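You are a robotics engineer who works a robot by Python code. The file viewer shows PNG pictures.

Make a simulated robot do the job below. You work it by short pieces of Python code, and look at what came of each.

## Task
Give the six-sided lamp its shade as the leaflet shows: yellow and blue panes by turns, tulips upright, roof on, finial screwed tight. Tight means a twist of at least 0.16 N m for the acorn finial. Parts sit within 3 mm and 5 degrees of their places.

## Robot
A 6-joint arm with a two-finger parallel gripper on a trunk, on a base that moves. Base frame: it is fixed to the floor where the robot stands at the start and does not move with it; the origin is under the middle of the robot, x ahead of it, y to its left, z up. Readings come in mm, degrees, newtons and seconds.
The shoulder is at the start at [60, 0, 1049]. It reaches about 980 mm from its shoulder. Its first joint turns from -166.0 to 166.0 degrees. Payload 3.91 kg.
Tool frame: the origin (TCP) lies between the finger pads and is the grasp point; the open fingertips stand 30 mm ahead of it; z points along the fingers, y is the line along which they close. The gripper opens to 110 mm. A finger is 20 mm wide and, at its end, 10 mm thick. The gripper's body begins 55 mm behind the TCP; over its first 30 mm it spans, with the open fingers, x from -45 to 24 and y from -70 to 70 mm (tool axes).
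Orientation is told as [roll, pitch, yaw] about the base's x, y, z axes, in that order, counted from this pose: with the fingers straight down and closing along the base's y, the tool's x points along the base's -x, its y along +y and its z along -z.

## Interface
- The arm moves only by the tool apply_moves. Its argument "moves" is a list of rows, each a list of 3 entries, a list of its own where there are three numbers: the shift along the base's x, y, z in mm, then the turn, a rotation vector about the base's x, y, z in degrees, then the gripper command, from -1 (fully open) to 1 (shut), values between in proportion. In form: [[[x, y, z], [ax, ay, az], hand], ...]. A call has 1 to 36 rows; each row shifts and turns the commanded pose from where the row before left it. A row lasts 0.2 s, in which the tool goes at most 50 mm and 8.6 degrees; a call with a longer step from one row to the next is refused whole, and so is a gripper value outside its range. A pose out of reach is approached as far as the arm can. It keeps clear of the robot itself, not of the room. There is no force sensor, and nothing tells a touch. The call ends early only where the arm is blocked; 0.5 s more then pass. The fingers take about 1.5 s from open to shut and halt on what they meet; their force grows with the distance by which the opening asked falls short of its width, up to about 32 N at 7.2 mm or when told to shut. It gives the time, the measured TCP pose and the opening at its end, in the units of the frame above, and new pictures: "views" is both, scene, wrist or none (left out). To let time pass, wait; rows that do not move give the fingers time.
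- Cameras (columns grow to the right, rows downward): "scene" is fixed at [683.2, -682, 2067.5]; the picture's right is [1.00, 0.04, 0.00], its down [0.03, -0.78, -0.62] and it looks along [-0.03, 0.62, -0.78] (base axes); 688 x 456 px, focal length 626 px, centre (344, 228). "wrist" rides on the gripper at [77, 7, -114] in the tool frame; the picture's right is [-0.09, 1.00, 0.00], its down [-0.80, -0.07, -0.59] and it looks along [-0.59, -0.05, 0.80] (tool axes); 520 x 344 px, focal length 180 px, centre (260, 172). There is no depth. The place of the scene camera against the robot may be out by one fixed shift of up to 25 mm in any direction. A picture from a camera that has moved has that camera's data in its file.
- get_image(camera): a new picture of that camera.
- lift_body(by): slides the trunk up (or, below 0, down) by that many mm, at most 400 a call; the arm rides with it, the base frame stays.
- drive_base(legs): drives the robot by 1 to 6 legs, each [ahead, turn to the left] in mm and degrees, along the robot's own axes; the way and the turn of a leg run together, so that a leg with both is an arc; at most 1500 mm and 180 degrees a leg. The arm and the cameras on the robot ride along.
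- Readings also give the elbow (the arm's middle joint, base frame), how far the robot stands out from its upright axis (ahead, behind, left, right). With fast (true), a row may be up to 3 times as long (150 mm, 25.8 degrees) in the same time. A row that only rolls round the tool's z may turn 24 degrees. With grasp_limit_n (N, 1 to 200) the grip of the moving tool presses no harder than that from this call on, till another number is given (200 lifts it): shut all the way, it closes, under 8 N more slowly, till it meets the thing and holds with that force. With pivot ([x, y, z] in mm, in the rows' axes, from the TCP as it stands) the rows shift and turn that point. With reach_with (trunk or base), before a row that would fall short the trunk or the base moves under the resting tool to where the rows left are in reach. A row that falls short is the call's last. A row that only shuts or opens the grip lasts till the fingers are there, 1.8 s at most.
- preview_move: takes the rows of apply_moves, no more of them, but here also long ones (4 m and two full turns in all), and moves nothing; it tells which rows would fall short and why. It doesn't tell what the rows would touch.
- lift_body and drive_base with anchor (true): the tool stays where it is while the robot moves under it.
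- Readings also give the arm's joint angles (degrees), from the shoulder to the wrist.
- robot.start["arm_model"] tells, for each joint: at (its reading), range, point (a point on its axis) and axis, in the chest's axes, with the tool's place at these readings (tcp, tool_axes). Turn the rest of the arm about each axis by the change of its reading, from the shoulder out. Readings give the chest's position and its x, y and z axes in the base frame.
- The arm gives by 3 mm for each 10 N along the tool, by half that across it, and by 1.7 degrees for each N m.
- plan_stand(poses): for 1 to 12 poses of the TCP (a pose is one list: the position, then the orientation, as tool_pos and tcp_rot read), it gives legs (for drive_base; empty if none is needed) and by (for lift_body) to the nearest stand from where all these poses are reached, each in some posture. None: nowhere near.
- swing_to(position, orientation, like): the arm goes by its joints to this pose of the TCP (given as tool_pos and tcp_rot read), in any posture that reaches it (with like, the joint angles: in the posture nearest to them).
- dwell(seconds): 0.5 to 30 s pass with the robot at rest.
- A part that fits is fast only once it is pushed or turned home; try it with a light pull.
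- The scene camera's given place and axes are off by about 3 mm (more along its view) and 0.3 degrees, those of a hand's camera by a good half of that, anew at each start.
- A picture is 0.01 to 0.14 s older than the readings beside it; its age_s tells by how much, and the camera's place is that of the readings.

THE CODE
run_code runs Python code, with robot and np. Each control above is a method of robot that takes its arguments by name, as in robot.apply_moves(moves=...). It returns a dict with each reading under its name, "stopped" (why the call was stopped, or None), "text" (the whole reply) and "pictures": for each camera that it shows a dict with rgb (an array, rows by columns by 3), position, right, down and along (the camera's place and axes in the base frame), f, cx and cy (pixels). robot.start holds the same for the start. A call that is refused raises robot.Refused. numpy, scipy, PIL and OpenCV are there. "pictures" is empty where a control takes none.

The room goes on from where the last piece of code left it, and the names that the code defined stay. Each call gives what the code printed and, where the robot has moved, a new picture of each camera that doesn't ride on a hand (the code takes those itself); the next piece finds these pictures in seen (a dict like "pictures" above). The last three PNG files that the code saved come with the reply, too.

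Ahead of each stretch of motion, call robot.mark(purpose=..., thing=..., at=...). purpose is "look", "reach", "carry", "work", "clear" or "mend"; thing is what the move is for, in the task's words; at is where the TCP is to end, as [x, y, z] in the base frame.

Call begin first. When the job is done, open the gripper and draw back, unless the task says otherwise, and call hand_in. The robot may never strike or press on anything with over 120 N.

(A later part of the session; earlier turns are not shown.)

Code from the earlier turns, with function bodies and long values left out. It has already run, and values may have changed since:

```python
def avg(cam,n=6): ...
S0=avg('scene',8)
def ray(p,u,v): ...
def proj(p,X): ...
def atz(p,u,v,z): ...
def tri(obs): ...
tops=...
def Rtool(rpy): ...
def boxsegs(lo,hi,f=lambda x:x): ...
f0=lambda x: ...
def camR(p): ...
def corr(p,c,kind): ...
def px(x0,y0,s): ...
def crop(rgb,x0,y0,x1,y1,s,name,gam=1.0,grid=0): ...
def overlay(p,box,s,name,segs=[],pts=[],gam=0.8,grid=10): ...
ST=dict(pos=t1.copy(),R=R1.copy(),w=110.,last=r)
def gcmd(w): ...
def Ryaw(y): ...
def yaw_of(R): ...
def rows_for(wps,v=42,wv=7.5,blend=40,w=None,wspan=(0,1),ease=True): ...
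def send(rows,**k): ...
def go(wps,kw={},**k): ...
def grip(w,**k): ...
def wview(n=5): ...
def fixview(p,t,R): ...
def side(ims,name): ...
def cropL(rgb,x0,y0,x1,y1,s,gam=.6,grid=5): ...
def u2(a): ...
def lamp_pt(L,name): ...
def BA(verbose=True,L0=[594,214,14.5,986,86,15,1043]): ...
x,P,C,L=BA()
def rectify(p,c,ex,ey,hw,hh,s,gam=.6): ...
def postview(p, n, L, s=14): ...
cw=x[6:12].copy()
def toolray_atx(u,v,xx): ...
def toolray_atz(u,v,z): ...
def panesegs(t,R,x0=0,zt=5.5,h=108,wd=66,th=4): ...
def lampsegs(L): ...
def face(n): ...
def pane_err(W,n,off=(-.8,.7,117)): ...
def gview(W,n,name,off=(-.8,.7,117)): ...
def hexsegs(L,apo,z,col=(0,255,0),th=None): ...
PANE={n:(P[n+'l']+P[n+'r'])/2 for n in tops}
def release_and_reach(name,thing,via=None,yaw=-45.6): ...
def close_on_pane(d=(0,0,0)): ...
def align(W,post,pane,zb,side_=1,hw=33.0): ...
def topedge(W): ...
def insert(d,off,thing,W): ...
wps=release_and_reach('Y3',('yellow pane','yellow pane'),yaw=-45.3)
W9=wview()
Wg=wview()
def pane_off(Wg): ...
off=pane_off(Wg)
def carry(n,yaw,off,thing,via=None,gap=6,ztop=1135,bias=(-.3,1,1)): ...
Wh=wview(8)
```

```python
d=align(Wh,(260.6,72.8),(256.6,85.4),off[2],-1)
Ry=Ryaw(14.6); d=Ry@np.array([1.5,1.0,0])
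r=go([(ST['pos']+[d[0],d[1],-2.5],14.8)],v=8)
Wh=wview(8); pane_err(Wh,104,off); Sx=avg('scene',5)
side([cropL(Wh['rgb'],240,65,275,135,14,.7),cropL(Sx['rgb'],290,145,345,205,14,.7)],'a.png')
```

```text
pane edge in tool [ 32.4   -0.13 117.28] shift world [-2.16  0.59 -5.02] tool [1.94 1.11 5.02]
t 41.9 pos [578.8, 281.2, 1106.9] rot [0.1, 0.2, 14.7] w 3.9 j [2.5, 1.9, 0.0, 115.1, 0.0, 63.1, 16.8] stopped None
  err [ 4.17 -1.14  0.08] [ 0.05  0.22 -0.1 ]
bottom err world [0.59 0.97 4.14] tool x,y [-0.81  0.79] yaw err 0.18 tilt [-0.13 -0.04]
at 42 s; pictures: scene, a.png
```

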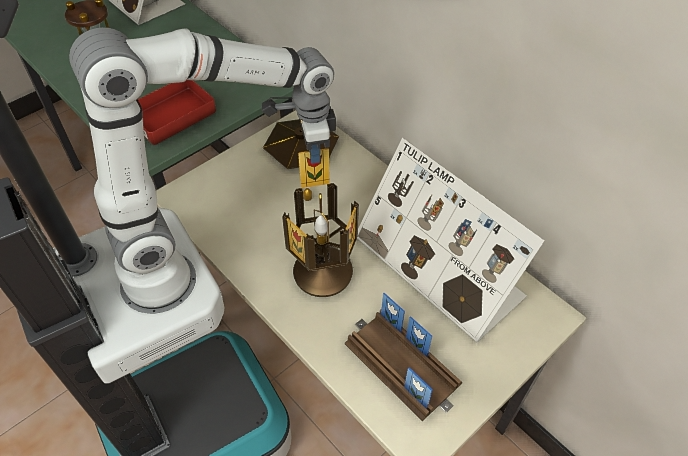

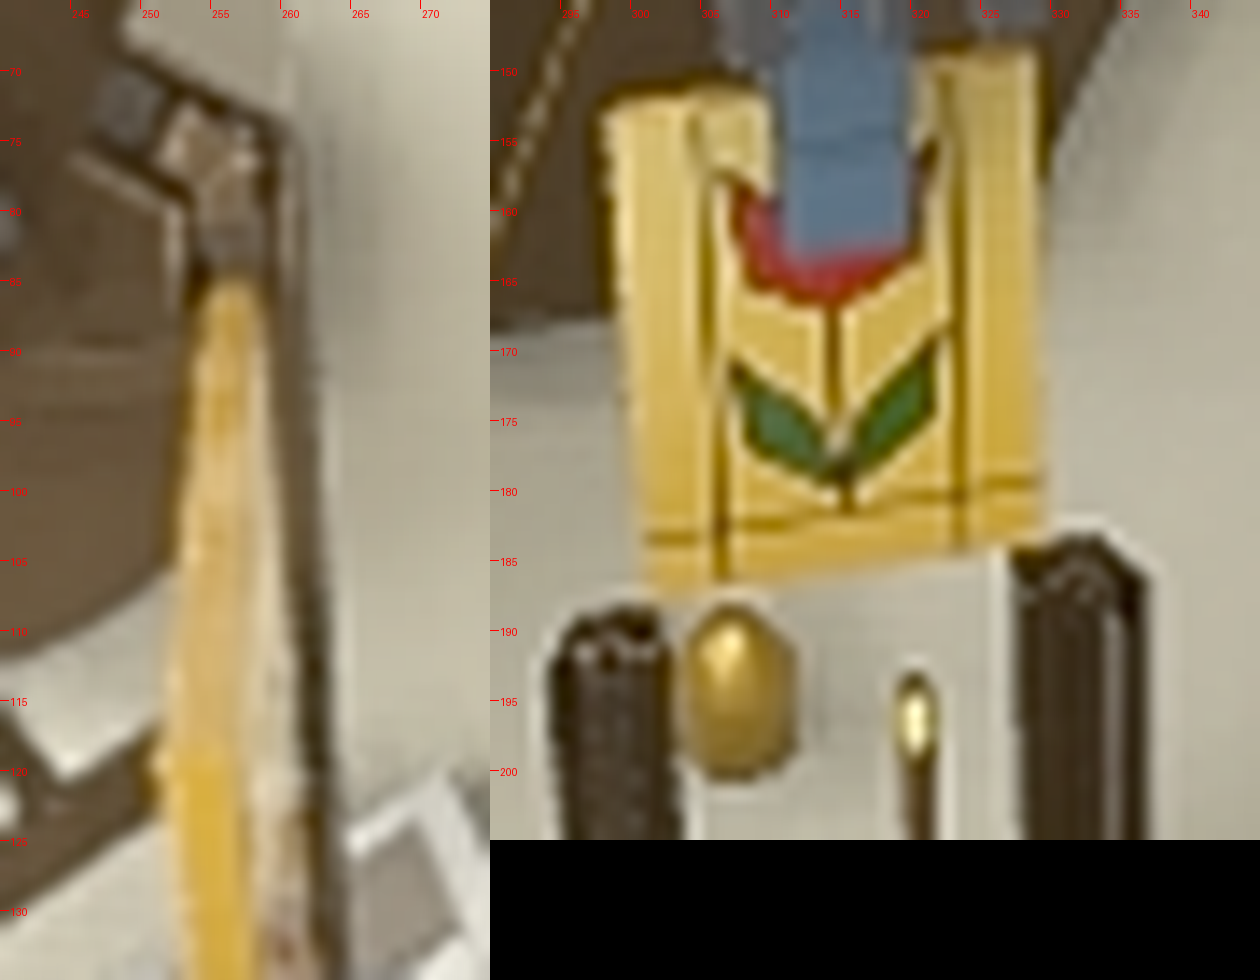

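```python
r=go([(ST['pos']+[-.5,-.1,-3],None)],v=8)
Wh=wview(8); pane_err(Wh,104,off); Sx=avg('scene',5)
side([cropL(Wh['rgb'],240,65,275,135,14,.7),cropL(Sx['rgb'],290,145,345,205,14,.7)],'a.png')
```

```text
t 42.3 pos [577.0, 282.9, 1104.8] rot [0.0, 0.1, 14.8] w 3.9 j [2.4, 1.9, 0.0, 115.5, 0.0, 62.7, 16.9] stopped None
  err [2.87 0.66 0.98] [-0.03  0.1   0.  ]
bottom err world [-0.15  1.66  2.46] tool x,y [-0.28  1.65] yaw err 0.28 tilt [-0.02 -0.04]
at 42 s; pictures: scene, a.png
```

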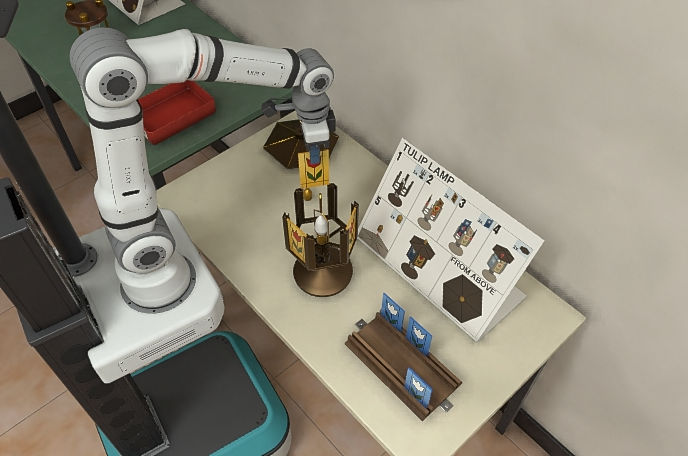

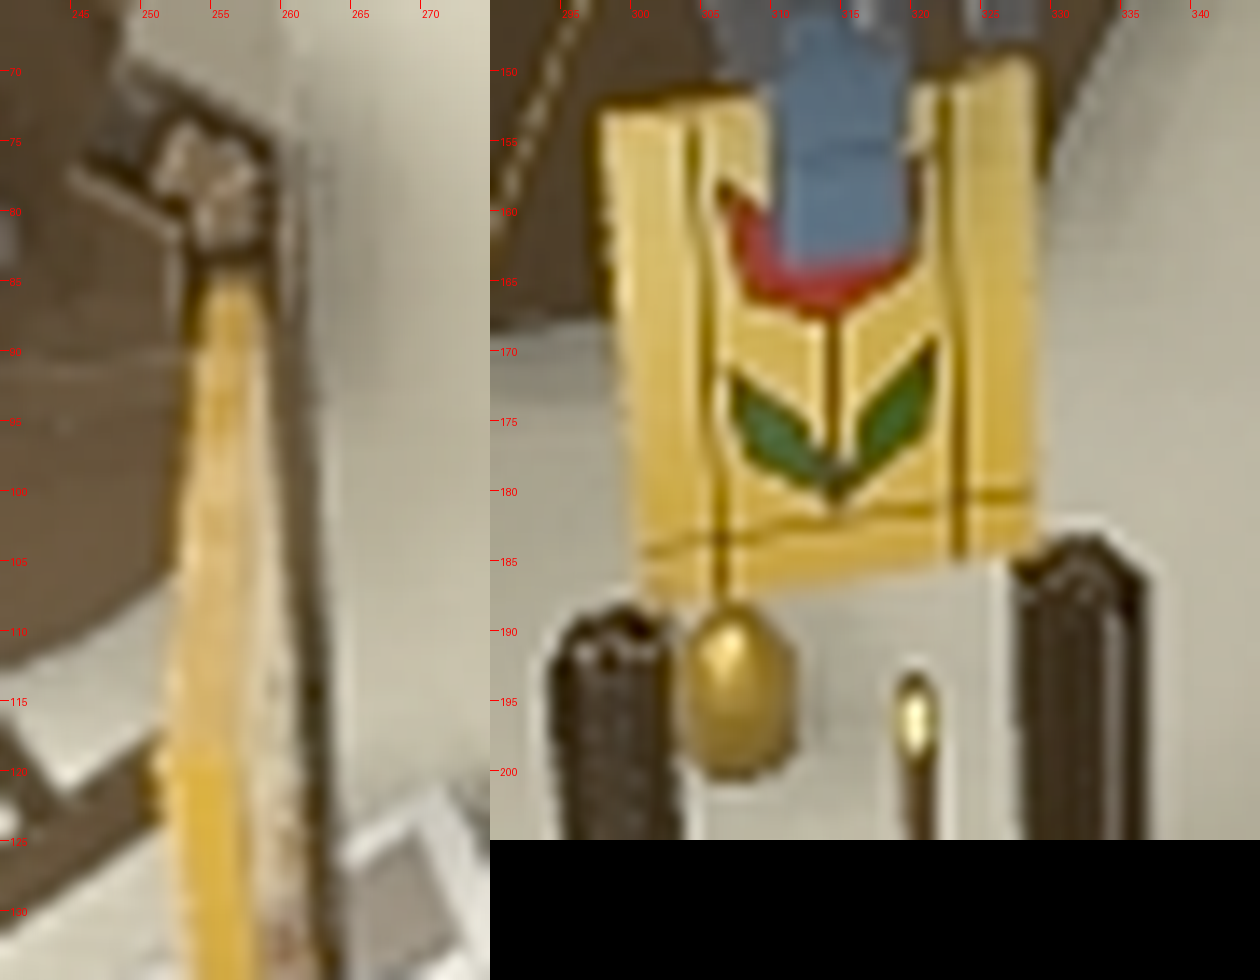

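```python
Ws,ok=insert([0,-.2],off,'yellow pane',Wh); Sx=avg('scene',4)
side([cropL(Ws['rgb'],235,85,285,155,12,.8),cropL(Sx['rgb'],285,160,345,245,10,.8)],'a.png')
```

```text
t 43.2 pos [576.5, 284.5, 1096.4] rot [-0.2, 0.1, 14.8] w 3.9 j [2.1, 2.4, 0.0, 116.5, -0.2, 61.2, 17.2] stopped None
  err [2.37 2.46 2.03] [-0.22  0.05  0.  ]
z err before/after 0.9767244427207515 2.0328288412406437 top edge 120 120
t 45.1 pos [577.0, 282.9, 988.1] rot [0.0, -0.1, 14.8] w 3.9 j [2.2, 10.9, 0.0, 125.3, -0.1, 43.8, 17.1] stopped None
  err [2.87 0.86 4.15] [ 0.03 -0.1   0.  ]
pane bottom z 870.8120722339819
at 45 s; pictures: scene, a.png
```

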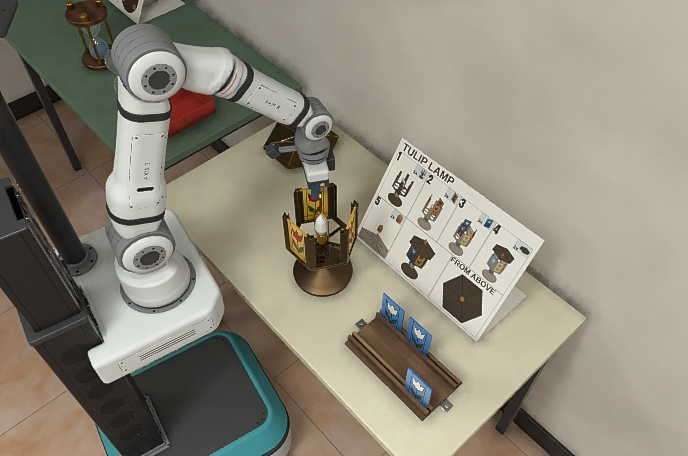

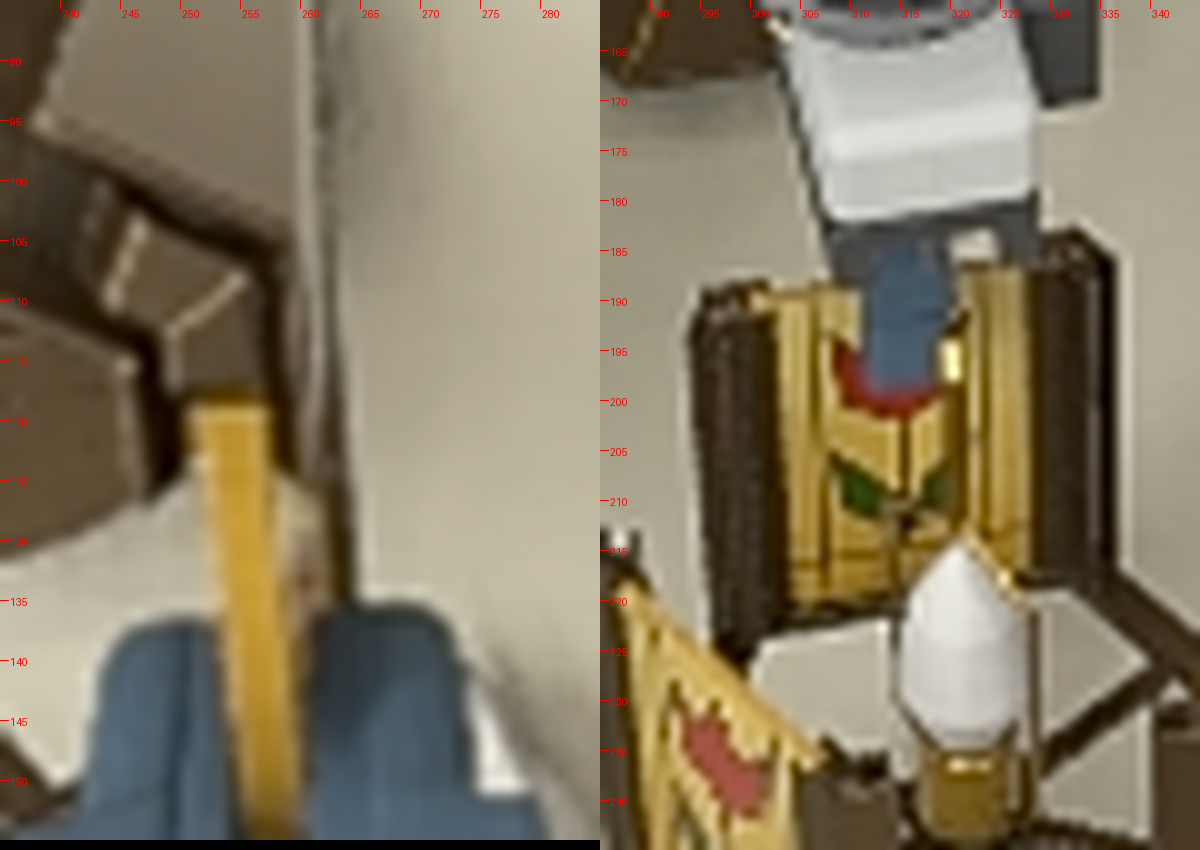

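```python
def release_and_reach(name,thing,via=None,yaw=-45.5,ztop=1065,bias=(-.5,.3,1.5)):
    p=ST['pos'].copy(); tgt=np.r_[PANE[name][:2],860.0]+bias
    robot.mark(purpose='clear',thing=thing[0],at=[p[0],p[1],ztop])
    ST['w']=22; ST['pos']=p+[0,0,2]; send([[[0,0,2],[0,0,0],gcmd(22)],[[0,0,0],[0,0,0],gcmd(22)]])
    robot.mark(purpose='reach',thing=thing[1],at=tgt.tolist())
    return [([p[0],p[1],ztop],None)]+(via or [])+[([tgt[0]-10,tgt[1]+10,1065],yaw),([tgt[0],tgt[1],930],None),(tgt,None)]
wps=release_and_reach('B1',('yellow pane','blue pane'),via=[([660,235,1105],-8)],ztop=1100)
r=go(wps,blend=45)
W9=wview(); print(W9['t']); print(pane_off(W9))
overlay(corr(W9,cw,'w'),(200,20,310,200),6,'a.png',[],[P[n+e] for n in tops for e in 'lr'],gam=.8)
```

```text
t 45.8 pos [573.4, 281.7, 986.3] rot [0.0, 0.0, 14.9] w 21.5 j [2.2, 10.9, 0.0, 125.8, 0.0, 43.4, 17.1] stopped None
t 49.6 pos [768.4, 63.7, 863.0] rot [-0.1, -0.2, -45.5] w 21.5 j [35.1, 38.1, 0.0, 105.0, -0.2, 37.0, 44.7] stopped None
  err [ 3.13 -0.31  1.5 ] [-0.21 -0.07 -0.  ]
[768.3   64.63 862.56]
top edge v 126.62126577664174 [26.93  0.04  6.86]
(np.float64(-6.267644279647918), 0.5, np.float64(118.35629773485789))
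at 50 s; pictures: scene, a.png
```

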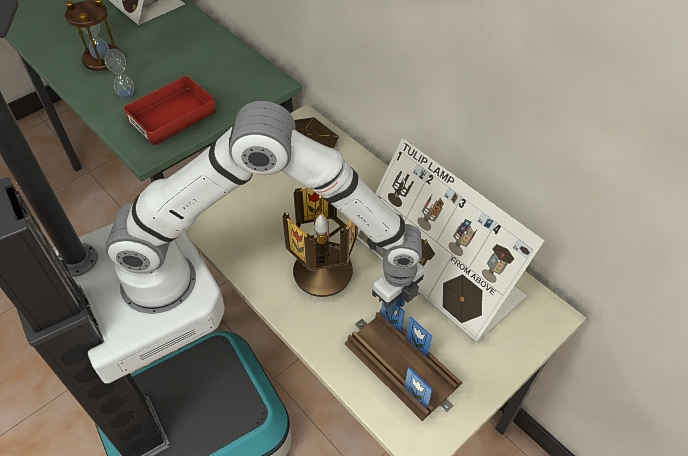

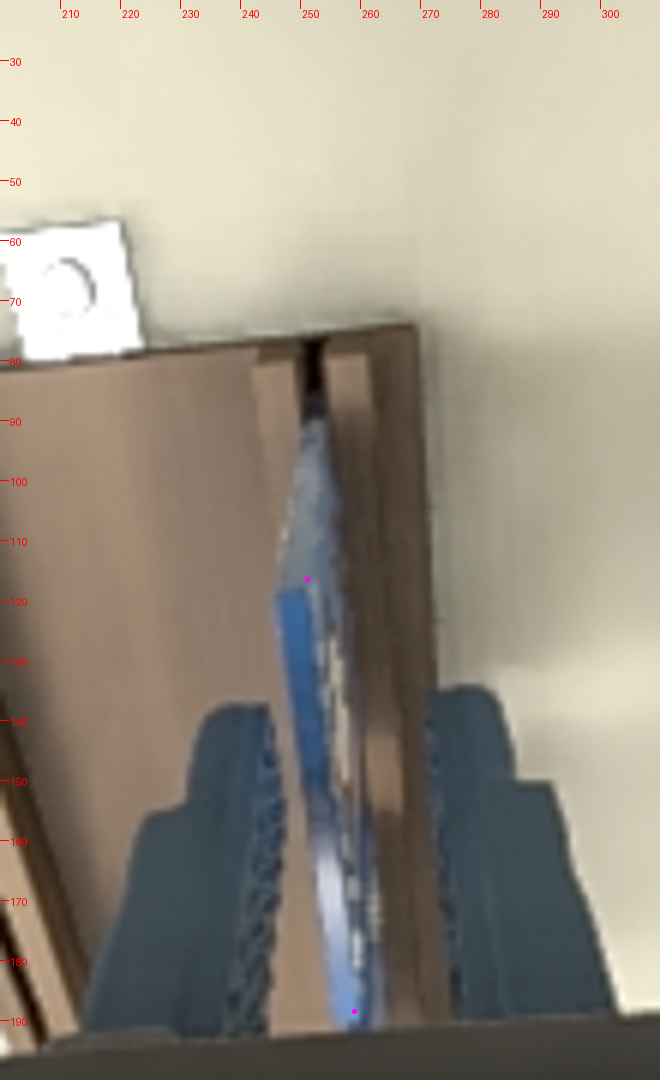

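```python
r=close_on_pane([-2.1,-2.1,-.5])
Wg=wview(); off=pane_off(Wg); print(off)
im=cropL(Wg['rgb'],240,75,275,135,14,.8)
if abs(off[0])<2.5 and 2.5<r['gripper_width']<5:
    r=carry(284,14.6,off,'blue pane',bias=(-1.8,.5,1))
    Wh=wview(8); pane_err(Wh,284,off); gview(Wh,284,'a.png',off); Sx=avg('scene',5)
    side([im,cropL(Sx['rgb'],300,190,355,250,14,.7)],'b.png')
else: im.save('a.png')
```

```text
t 51.1 pos [765.7, 62.6, 862.0] rot [-0.2, -0.1, -45.5] w 3.8 j [35.2, 37.9, 0.0, 105.4, -0.3, 36.8, 44.6] stopped None
top edge v 119.26740490550978 [32.64  0.69  5.55]
(np.float64(-0.5556873591519036), 0.5, np.float64(117.05326603508763))
14 every row is in reach
t 54.4 pos [611.6, 144.5, 1107.8] rot [0.3, 0.2, 14.5] w 3.8 j [23.6, -0.5, 0.0, 117.9, 0.4, 62.9, -4.3] stopped None
  err [ 1.81 -1.6  -1.3 ] [ 0.24  0.27 -0.1 ]
bottom err world [-0.94 -0.77  5.45] tool x,y [ 1.13 -0.48] yaw err 0.0 tilt [-0.28  0.24]
at 54 s; pictures: scene, a.png, b.png
```

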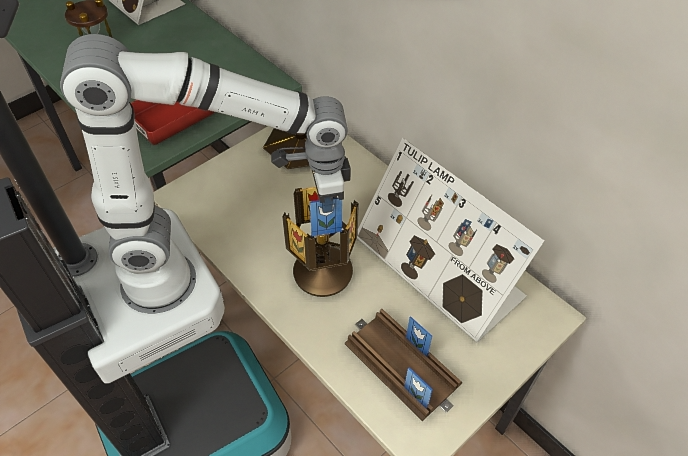

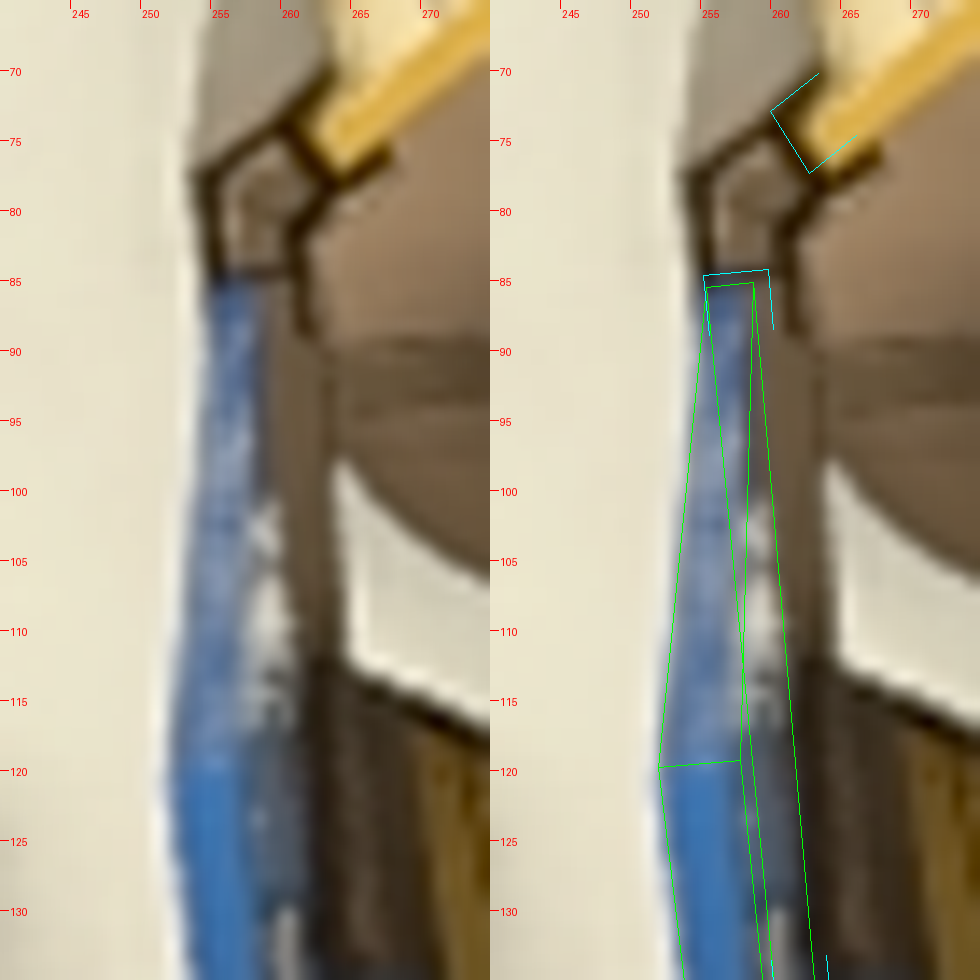

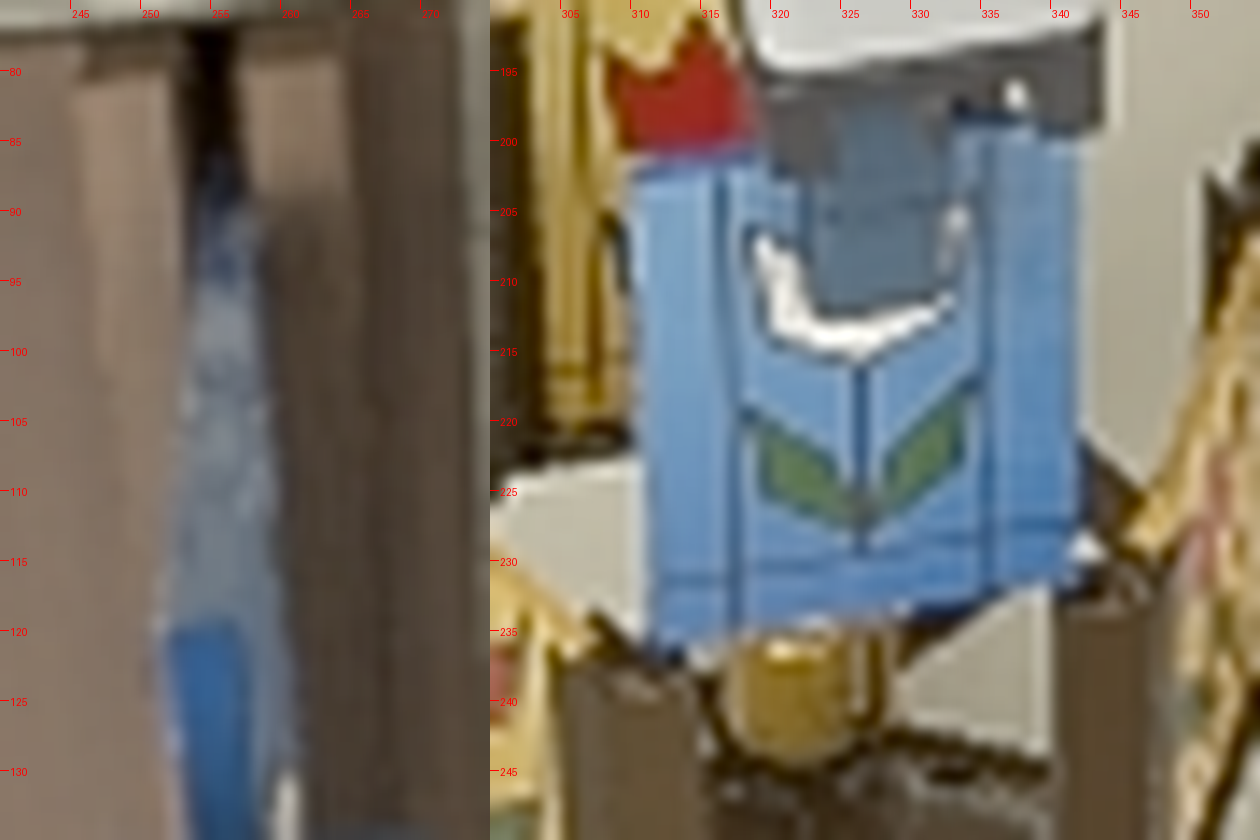

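```python
r=go([(ST['pos']+[.9,1.7,-4.5],14.6)],v=3,ease=False)
Wh=wview(8); pane_err(Wh,284,off); Sx=avg('scene',5)
side([cropL(Wh['rgb'],240,65,275,135,14,.7),cropL(Sx['rgb'],300,190,355,250,14,.7)],'a.png')
```

```text
t 55.2 pos [611.0, 148.5, 1104.9] rot [0.1, 0.1, 14.6] w 3.8 j [23.0, -0.3, 0.0, 118.0, 0.2, 62.5, -3.5] stopped None
  err [0.31 0.7  0.3 ] [ 0.07  0.12 -0.  ]
bottom err world [-0.82  3.21  2.56] tool x,y [-0.02  3.32] yaw err 0.08 tilt [-0.07  0.05]
at 55 s; pictures: scene, a.png
```

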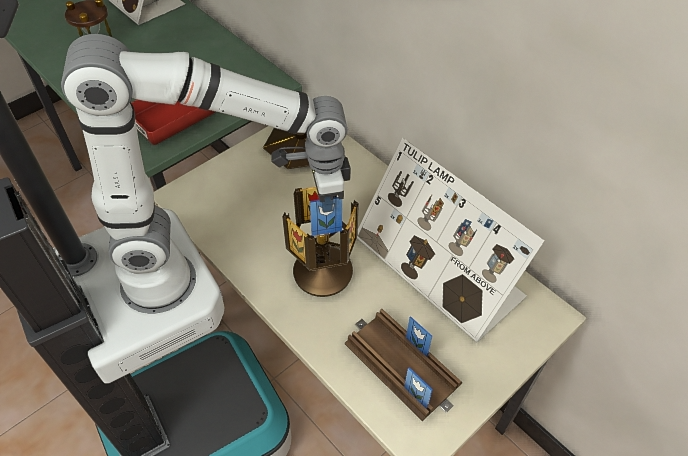

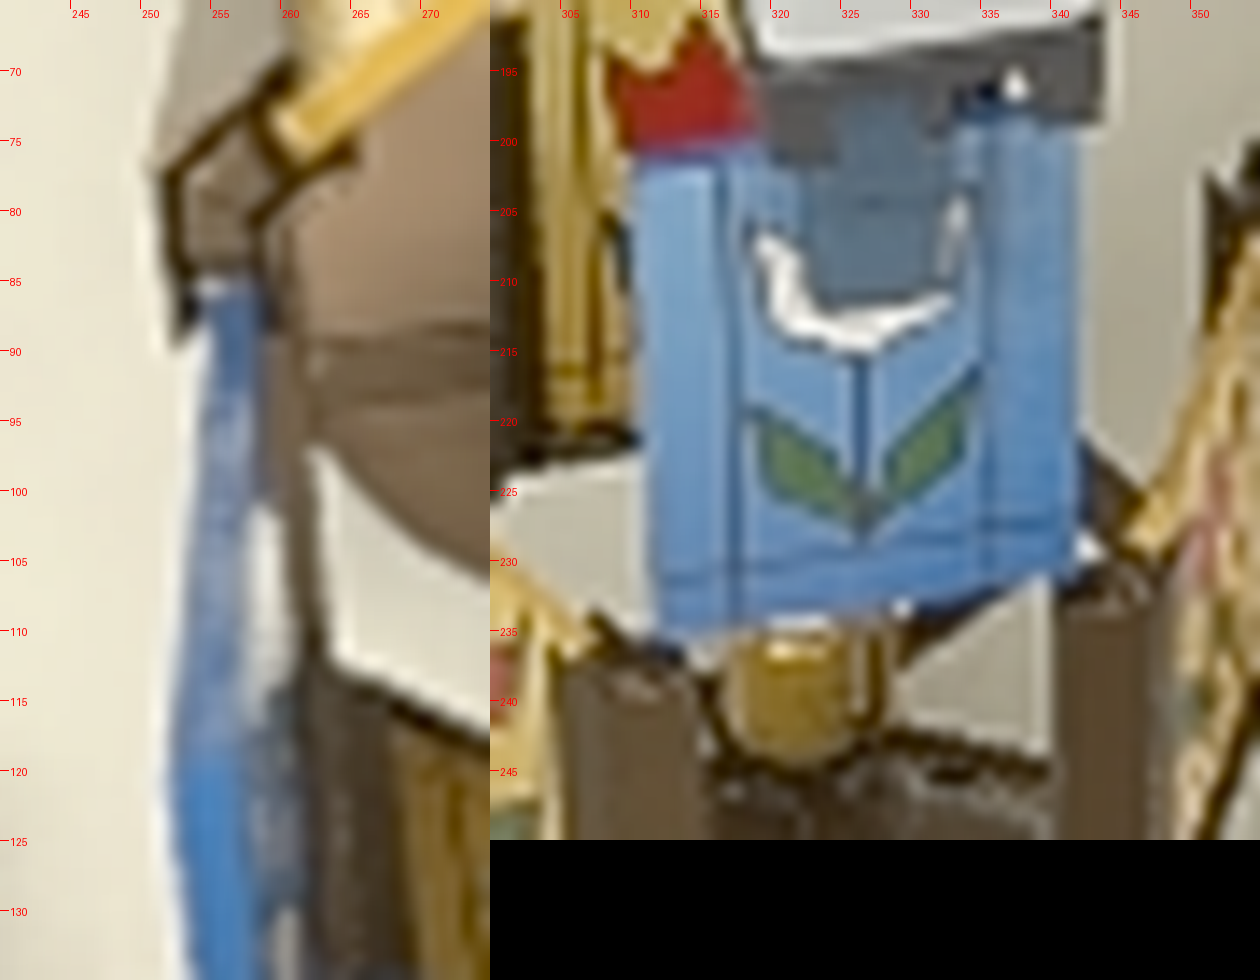

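```python
r=go([(ST['pos']+[.9,-1.0,-1.5],None)],v=3,ease=False)
Wh=wview(8); pane_err(Wh,284,off); Sx=avg('scene',5)
side([cropL(Wh['rgb'],240,65,275,135,14,.7),cropL(Sx['rgb'],300,190,355,250,14,.7)],'a.png')
```

```text
t 55.7 pos [613.7, 145.9, 1103.9] rot [0.1, 0.2, 14.6] w 3.8 j [23.2, -0.2, 0.0, 118.1, 0.2, 62.2, -3.7] stopped None
  err [ 2.11 -0.9   0.8 ] [ 0.05  0.22 -0.  ]
bottom err world [0.64 1.13 1.22] tool x,y [-0.9   0.93] yaw err 0.02 tilt [-0.22  0.07]
at 56 s; pictures: scene, a.png
```

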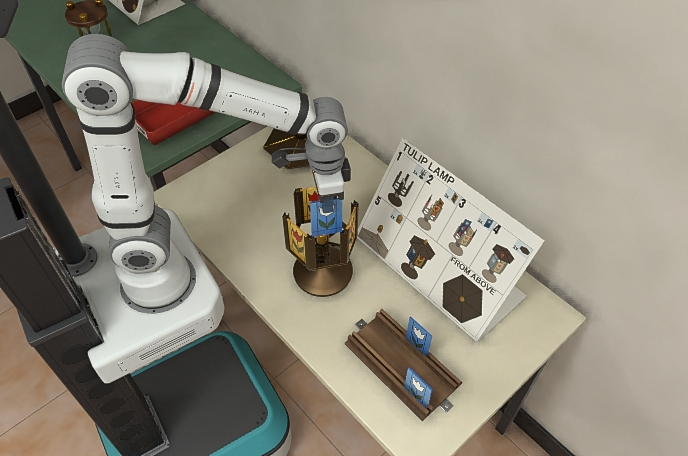

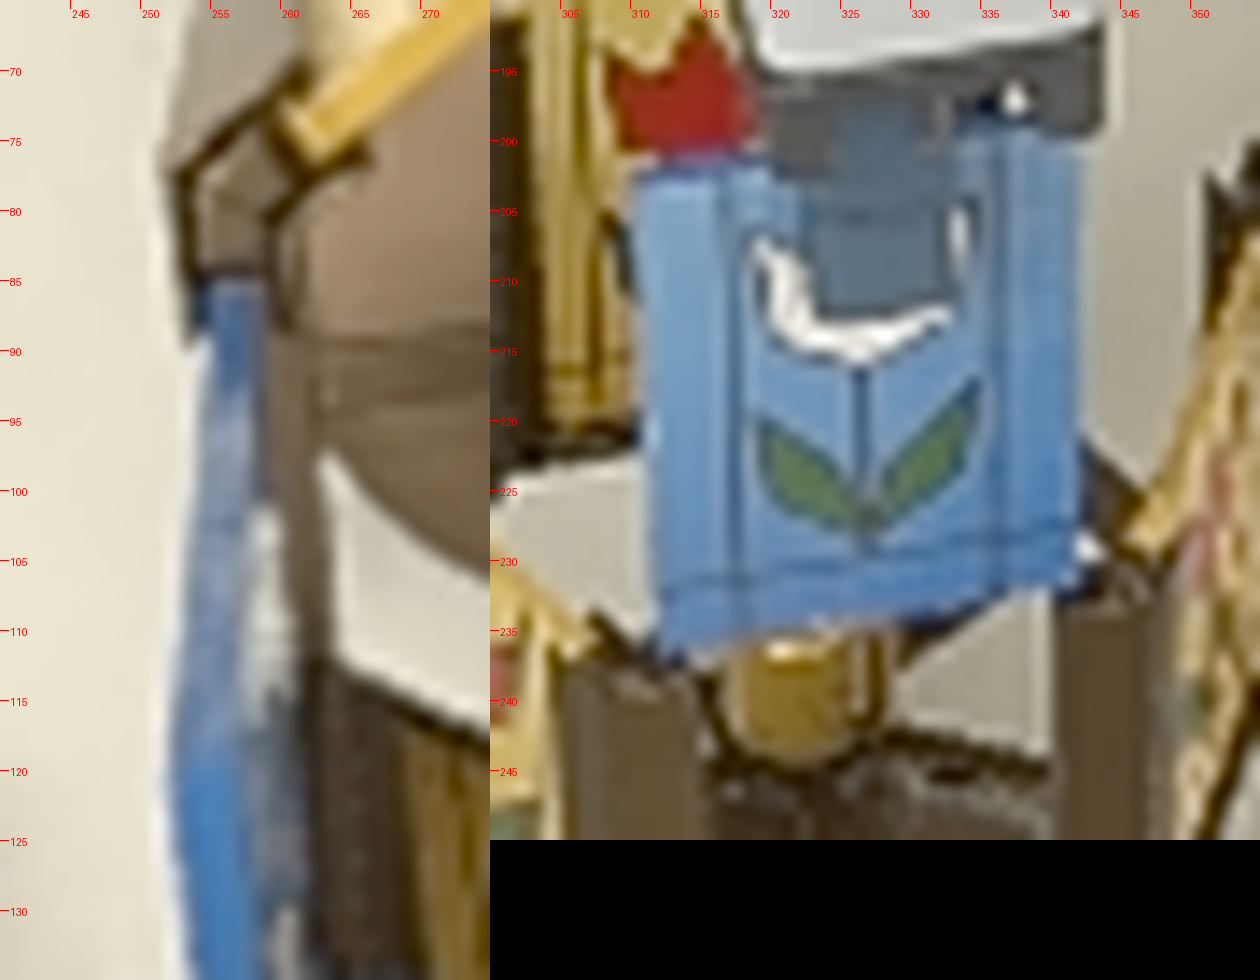

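```python
def topedge(W):
    g=W['rgb'][110:126,253:257].astype(float); g=(g[...,2]-g[...,0]).mean(1); d=np.abs(g[2:]-g[:-2]); return 111+int(d.argmax())
def insert(d,off,thing,W):
    zb=(W['t']+W['R']@np.array(off))[2]; e0=W['t'][2]-ST['pos'][2]
    p=ST['pos']+[d[0],d[1],0]; gap=zb-L[3]
    r=go([(p-[0,0,.3],None),(p-[0,0,gap+8],None)],v=4,blend=.5)
    W2_=wview(3); e1=W2_['t'][2]-ST['pos'][2]
    print('z err before/after',e0,e1,'top edge',topedge(W),topedge(W2_))
    if e1-e0>2.8 and e1>2.5 or abs(topedge(W)-topedge(W2_))>2:
        print('RESISTS'); return W2_,False
    zb=(W2_['t']+W2_['R']@np.array(off))[2]; drop=zb-871.3
    p=ST['pos']
    r=go([(p-[0,0,drop-10],None),(p-[0,0,drop+3],None)],v=18,blend=3)
    W3_=wview(5); print('pane bottom z',(W3_['t']+W3_['R']@np.array(off))[2])
    return W3_,True
Ws,ok=insert([.7,.2],off,'blue pane',Wh); Sx=avg('scene',4)
side([cropL(Ws['rgb'],235,85,285,155,12,.8),cropL(Sx['rgb'],295,200,360,280,10,.8)],'a.png')
```

```text
t 56.8 pos [613.2, 146.8, 1094.7] rot [0.4, 0.1, 14.5] w 3.8 j [23.3, 0.4, 0.0, 118.9, 0.5, 60.7, -4.0] stopped None
  err [ 0.91 -0.2   0.82] [ 0.36  0.2  -0.1 ]
z err before/after 0.2183424321781331 0.5339166091862353 top edge 119 119
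t 58.6 pos [612.7, 147.7, 987.6] rot [0.2, 0.0, 14.7] w 3.8 j [23.1, 9.3, 0.0, 127.6, 0.3, 43.1, -3.9] stopped None
  err [0.41 0.7  2.79] [0.19 0.05 0.1 ]
pane bottom z 870.9044186104798
at 59 s; pictures: scene, a.png
```

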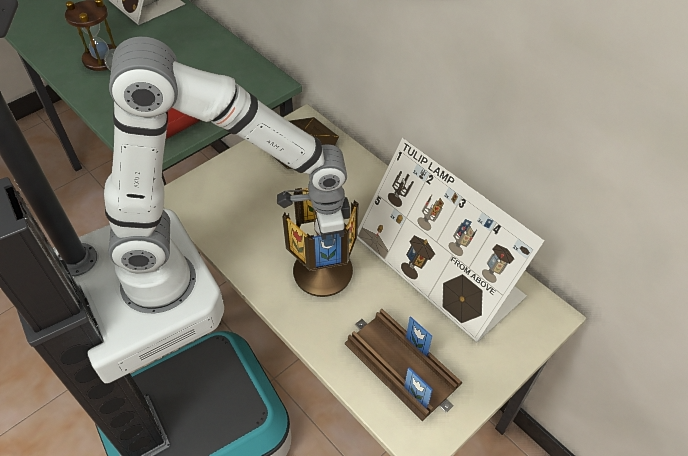

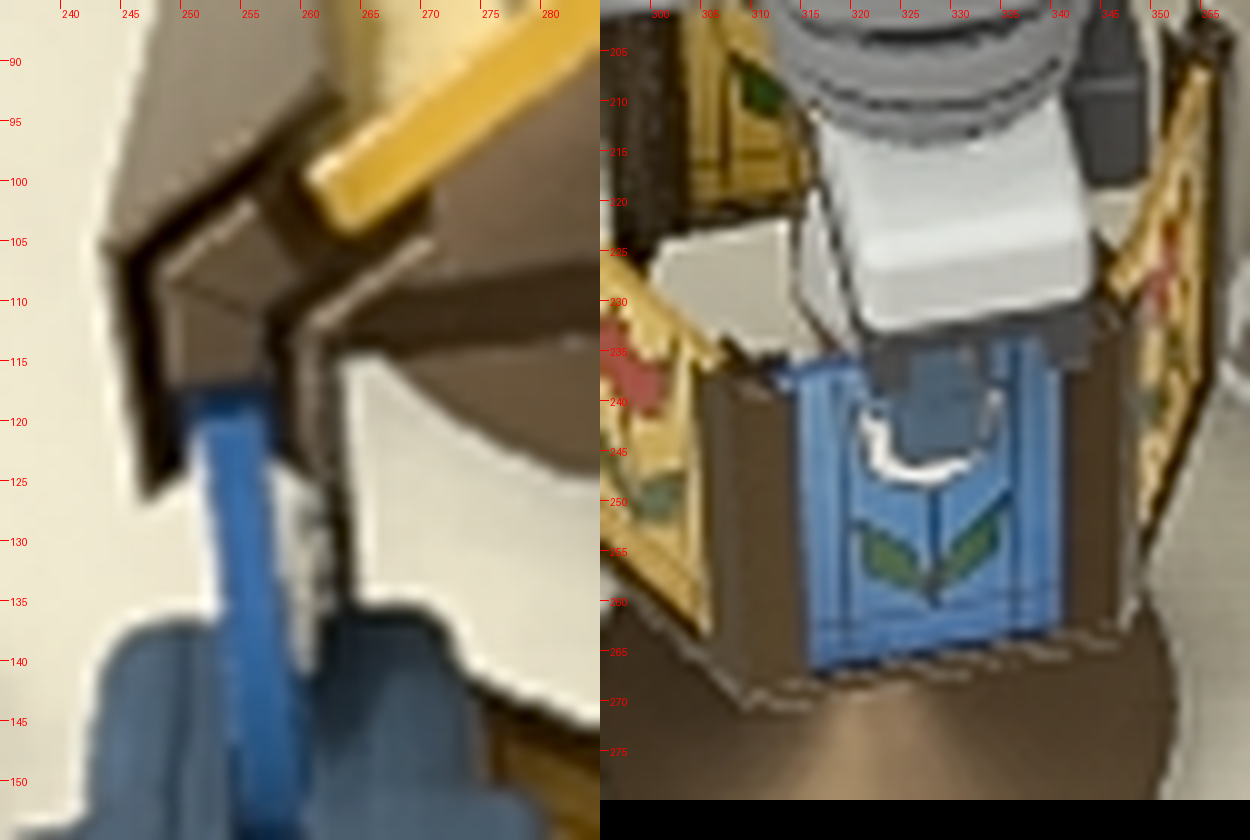

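```python
wps=release_and_reach('B2',('blue pane','blue pane'),bias=(-1,-.3,1.5))
r=go(wps,blend=45)
W9=wview(); print(W9['t'])
overlay(corr(W9,cw,'w'),(200,20,310,200),6,'a.png',[],[P[n+e] for n in tops for e in 'lr'],gam=.8)
```

```text
t 59.2 pos [613.2, 146.2, 985.8] rot [0.2, 0.0, 14.8] w 21.6 j [23.2, 9.3, 0.0, 127.7, 0.3, 42.9, -4.0] stopped None
t 62.9 pos [826.0, 5.5, 862.3] rot [0.1, 0.2, -45.5] w 21.6 j [40.9, 44.6, 0.0, 91.4, 0.2, 44.1, 38.5] stopped None
  err [3.53 1.36 0.8 ] [ 0.21  0.07 -0.  ]
[826.66   5.99 861.31]
at 63 s; pictures: scene, a.png
```

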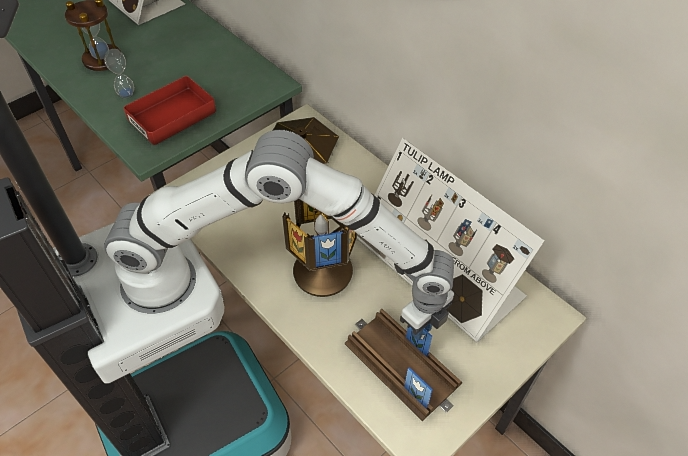

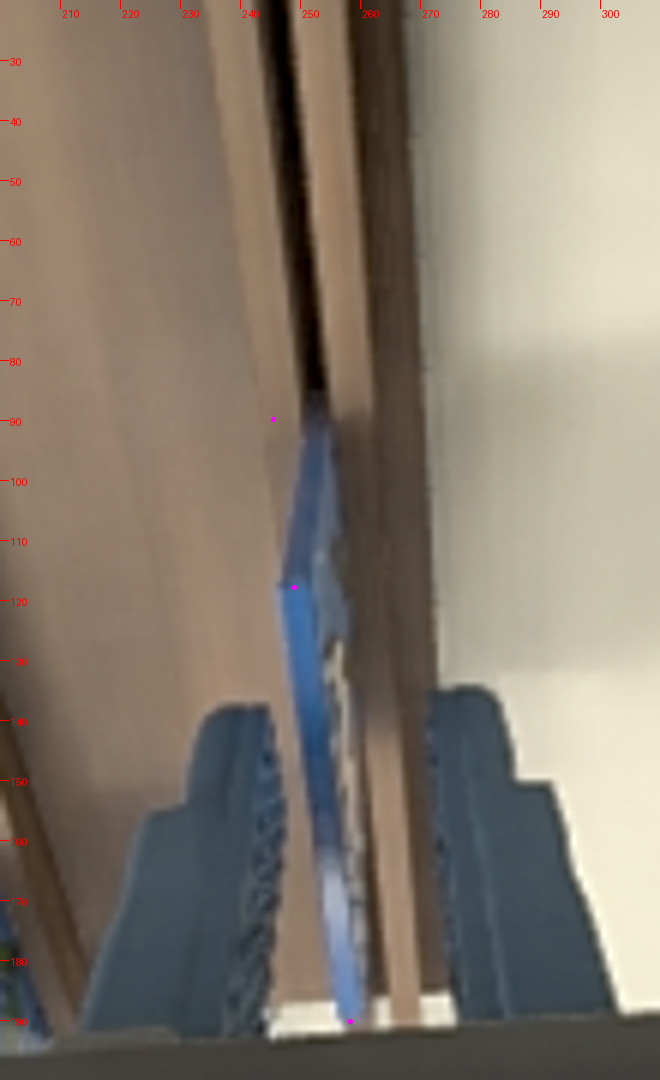

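```python
def pane_off(Wg):
    g=Wg['rgb'][111:126,253:257].astype(float); g=(g[...,2]-g[...,0]).mean(1); d=np.abs(np.diff(g)); k=int(d.argmax())
    w=d[max(k-1,0):k+2]; v=112+(np.arange(max(k-1,0),max(k-1,0)+len(w))@w)/w.sum()
    zt=Wg['t'][2]-855.7; X=toolray_atz(255.2,v,zt); print('top edge v',v,X)
    return (X[0]-33.2,.2,zt+111.5)
r=close_on_pane([-2.5,-1.7,0])
Wg=wview(); off=pane_off(Wg); print(off)
im=cropL(Wg['rgb'],240,75,275,135,14,.8)
if abs(off[0])<2.5 and 2.5<r['gripper_width']<5:
    r=carry(44,-45.4,off,'blue pane',bias=(-1.8,1.5,1))
    Wh=wview(8); pane_err(Wh,44,off); gview(Wh,44,'a.png',off); Sx=avg('scene',5)
    side([im,cropL(Sx['rgb'],315,150,370,215,14,.7)],'b.png')
else: im.save('a.png')
```

```text
t 63.8 pos [824.0, 3.7, 861.9] rot [0.1, 0.1, -45.5] w 3.5 j [41.0, 44.3, 0.0, 92.1, 0.1, 43.8, 38.4] stopped None
top edge v 118.97142857142858 [32.66  0.68  6.07]
(np.float64(-0.5407098650106335), 0.2, np.float64(117.5738929675482))
15 every row is in reach
t 67.3 pos [644.5, 268.2, 1110.6] rot [0.1, 0.2, -45.5] w 3.5 j [8.8, 9.0, 0.0, 106.2, 0.2, 64.9, 70.7] stopped None
  err [2.66 3.69 0.98] [ 0.21  0.07 -0.1 ]
bottom err world [1.68 5.75 7.13] tool x,y [2.93 5.23] yaw err 0.0 tilt [-0.11  0.1 ]
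at 67 s; pictures: scene, a.png, b.png
```

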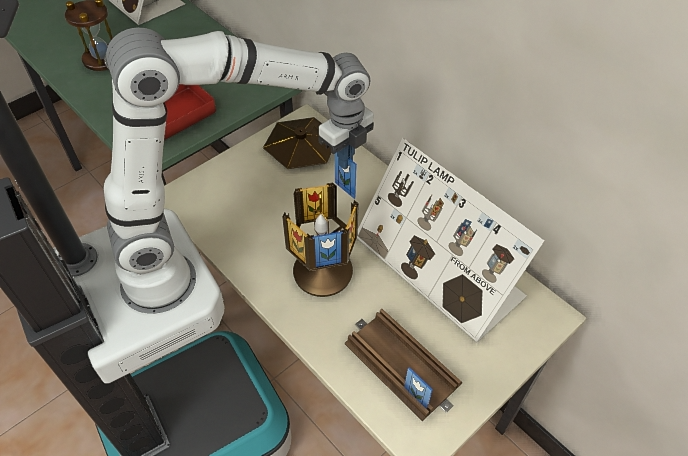

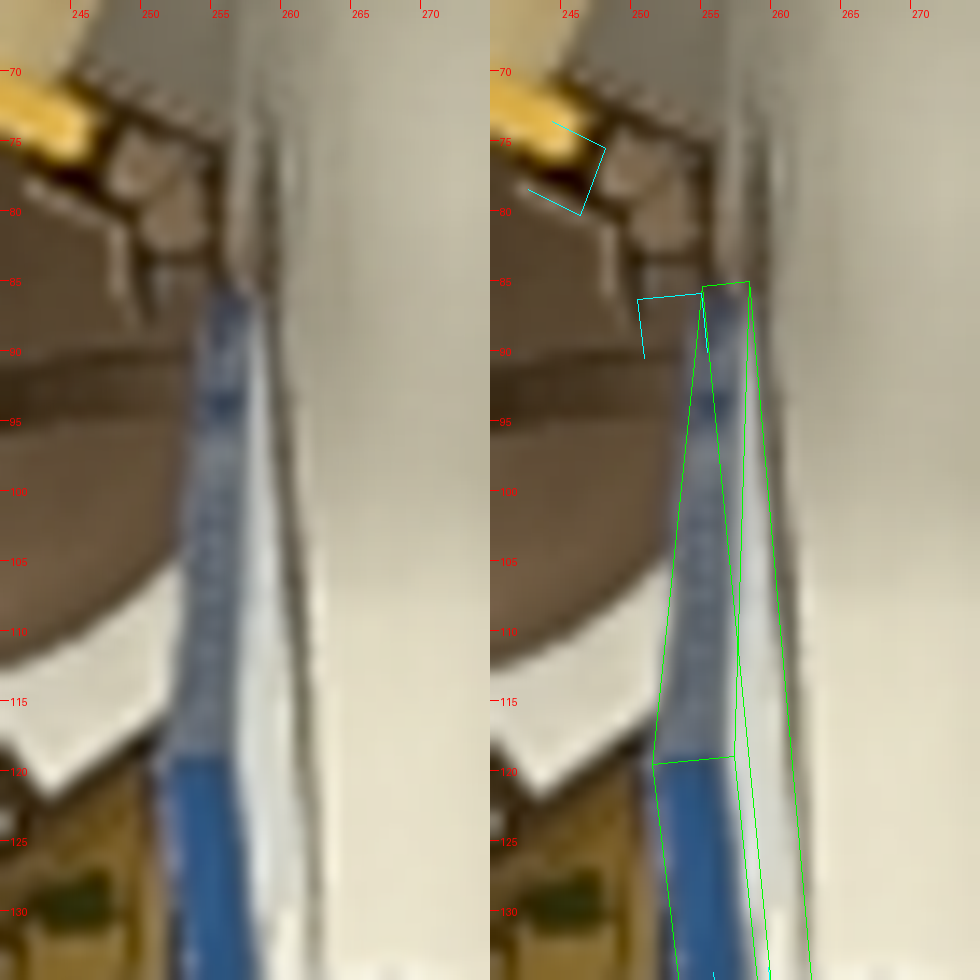

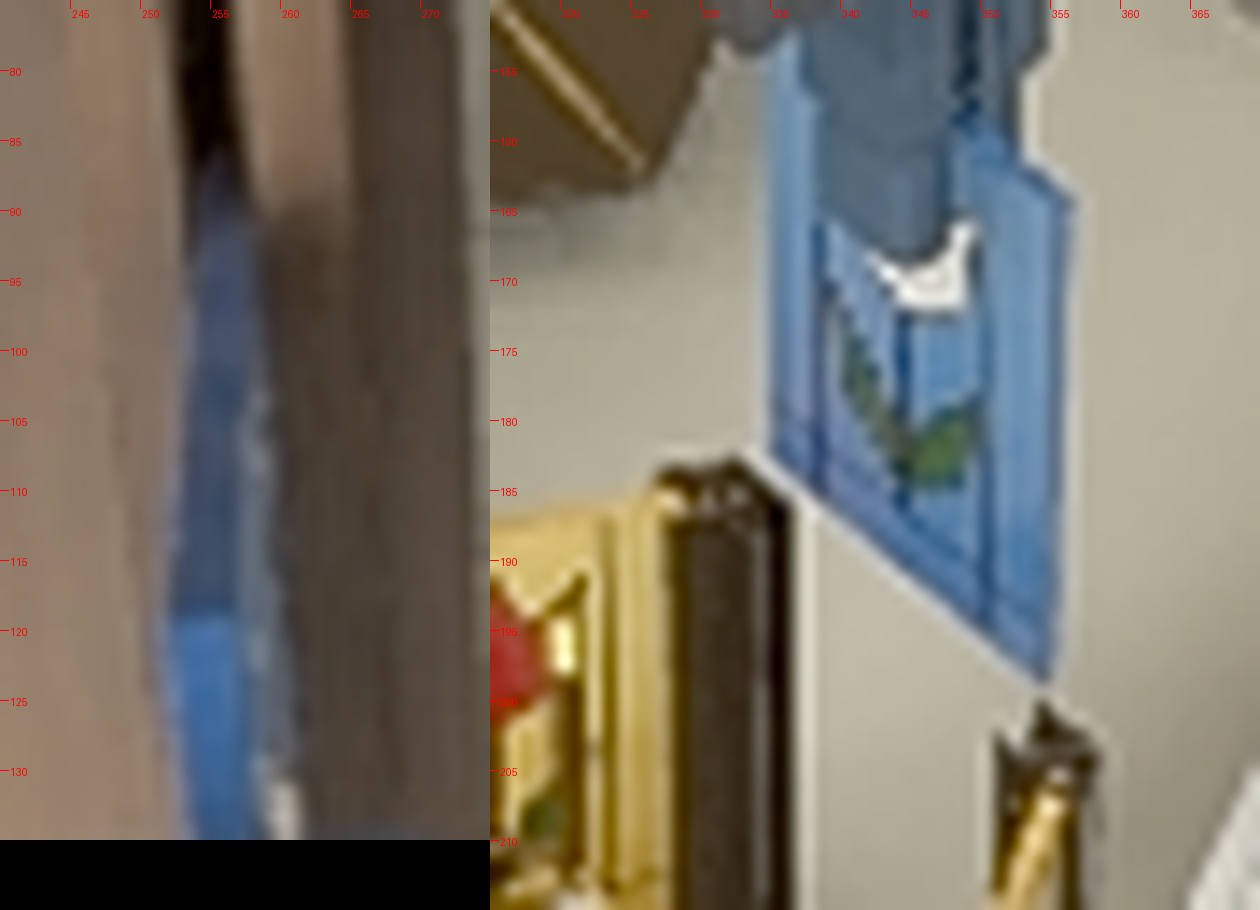

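```python
overlay(corr(Wh,cw,'w'),(120,15,290,190),7,'a.png',lampsegs(L),[lamp_pt(L,n) for n in ['A','B','C','D','E','F','rod']],gam=.7)
side([cropL(S0['rgb'],275,175,365,300,8,.7,10),cropL(Sx['rgb'],275,175,365,300,8,.7,10)],'b.png')
print(Wh['t'],Wh['dt'],ST['last']['text'])
```

```text
[ 645.54  268.55 1109.75] [-1.04 -0.35  0.85] time_s: 67.3
tool_pos: [644.5, 268.2, 1110.6]
tcp_rot: [0.1, 0.2, -45.5]
gripper_width: 3.5
joint angles: [8.8, 9.0, 0.0, 106.2, 0.2, 64.9, 70.7]
elbow: [327.3, 118.5, 1437.1]
joints allow a turn about the tool's z of: [100.0, -240.0]
trunk travel left (down, up): [-474.0, 136.0]
robot x, y, heading: [189.3, 43.4, 34.2]
stands out: [565.0, 260.0, 263.0, 263.0]
chest position: [188.8, 40.4, 1049.0]
chest axes: [[0.8283, 0.5602, -0.0001], [-0.5602, 0.8283, -0.0002], [0.0, 0.0002, 1.0]]
at 67 s; pictures: a.png, b.png
```

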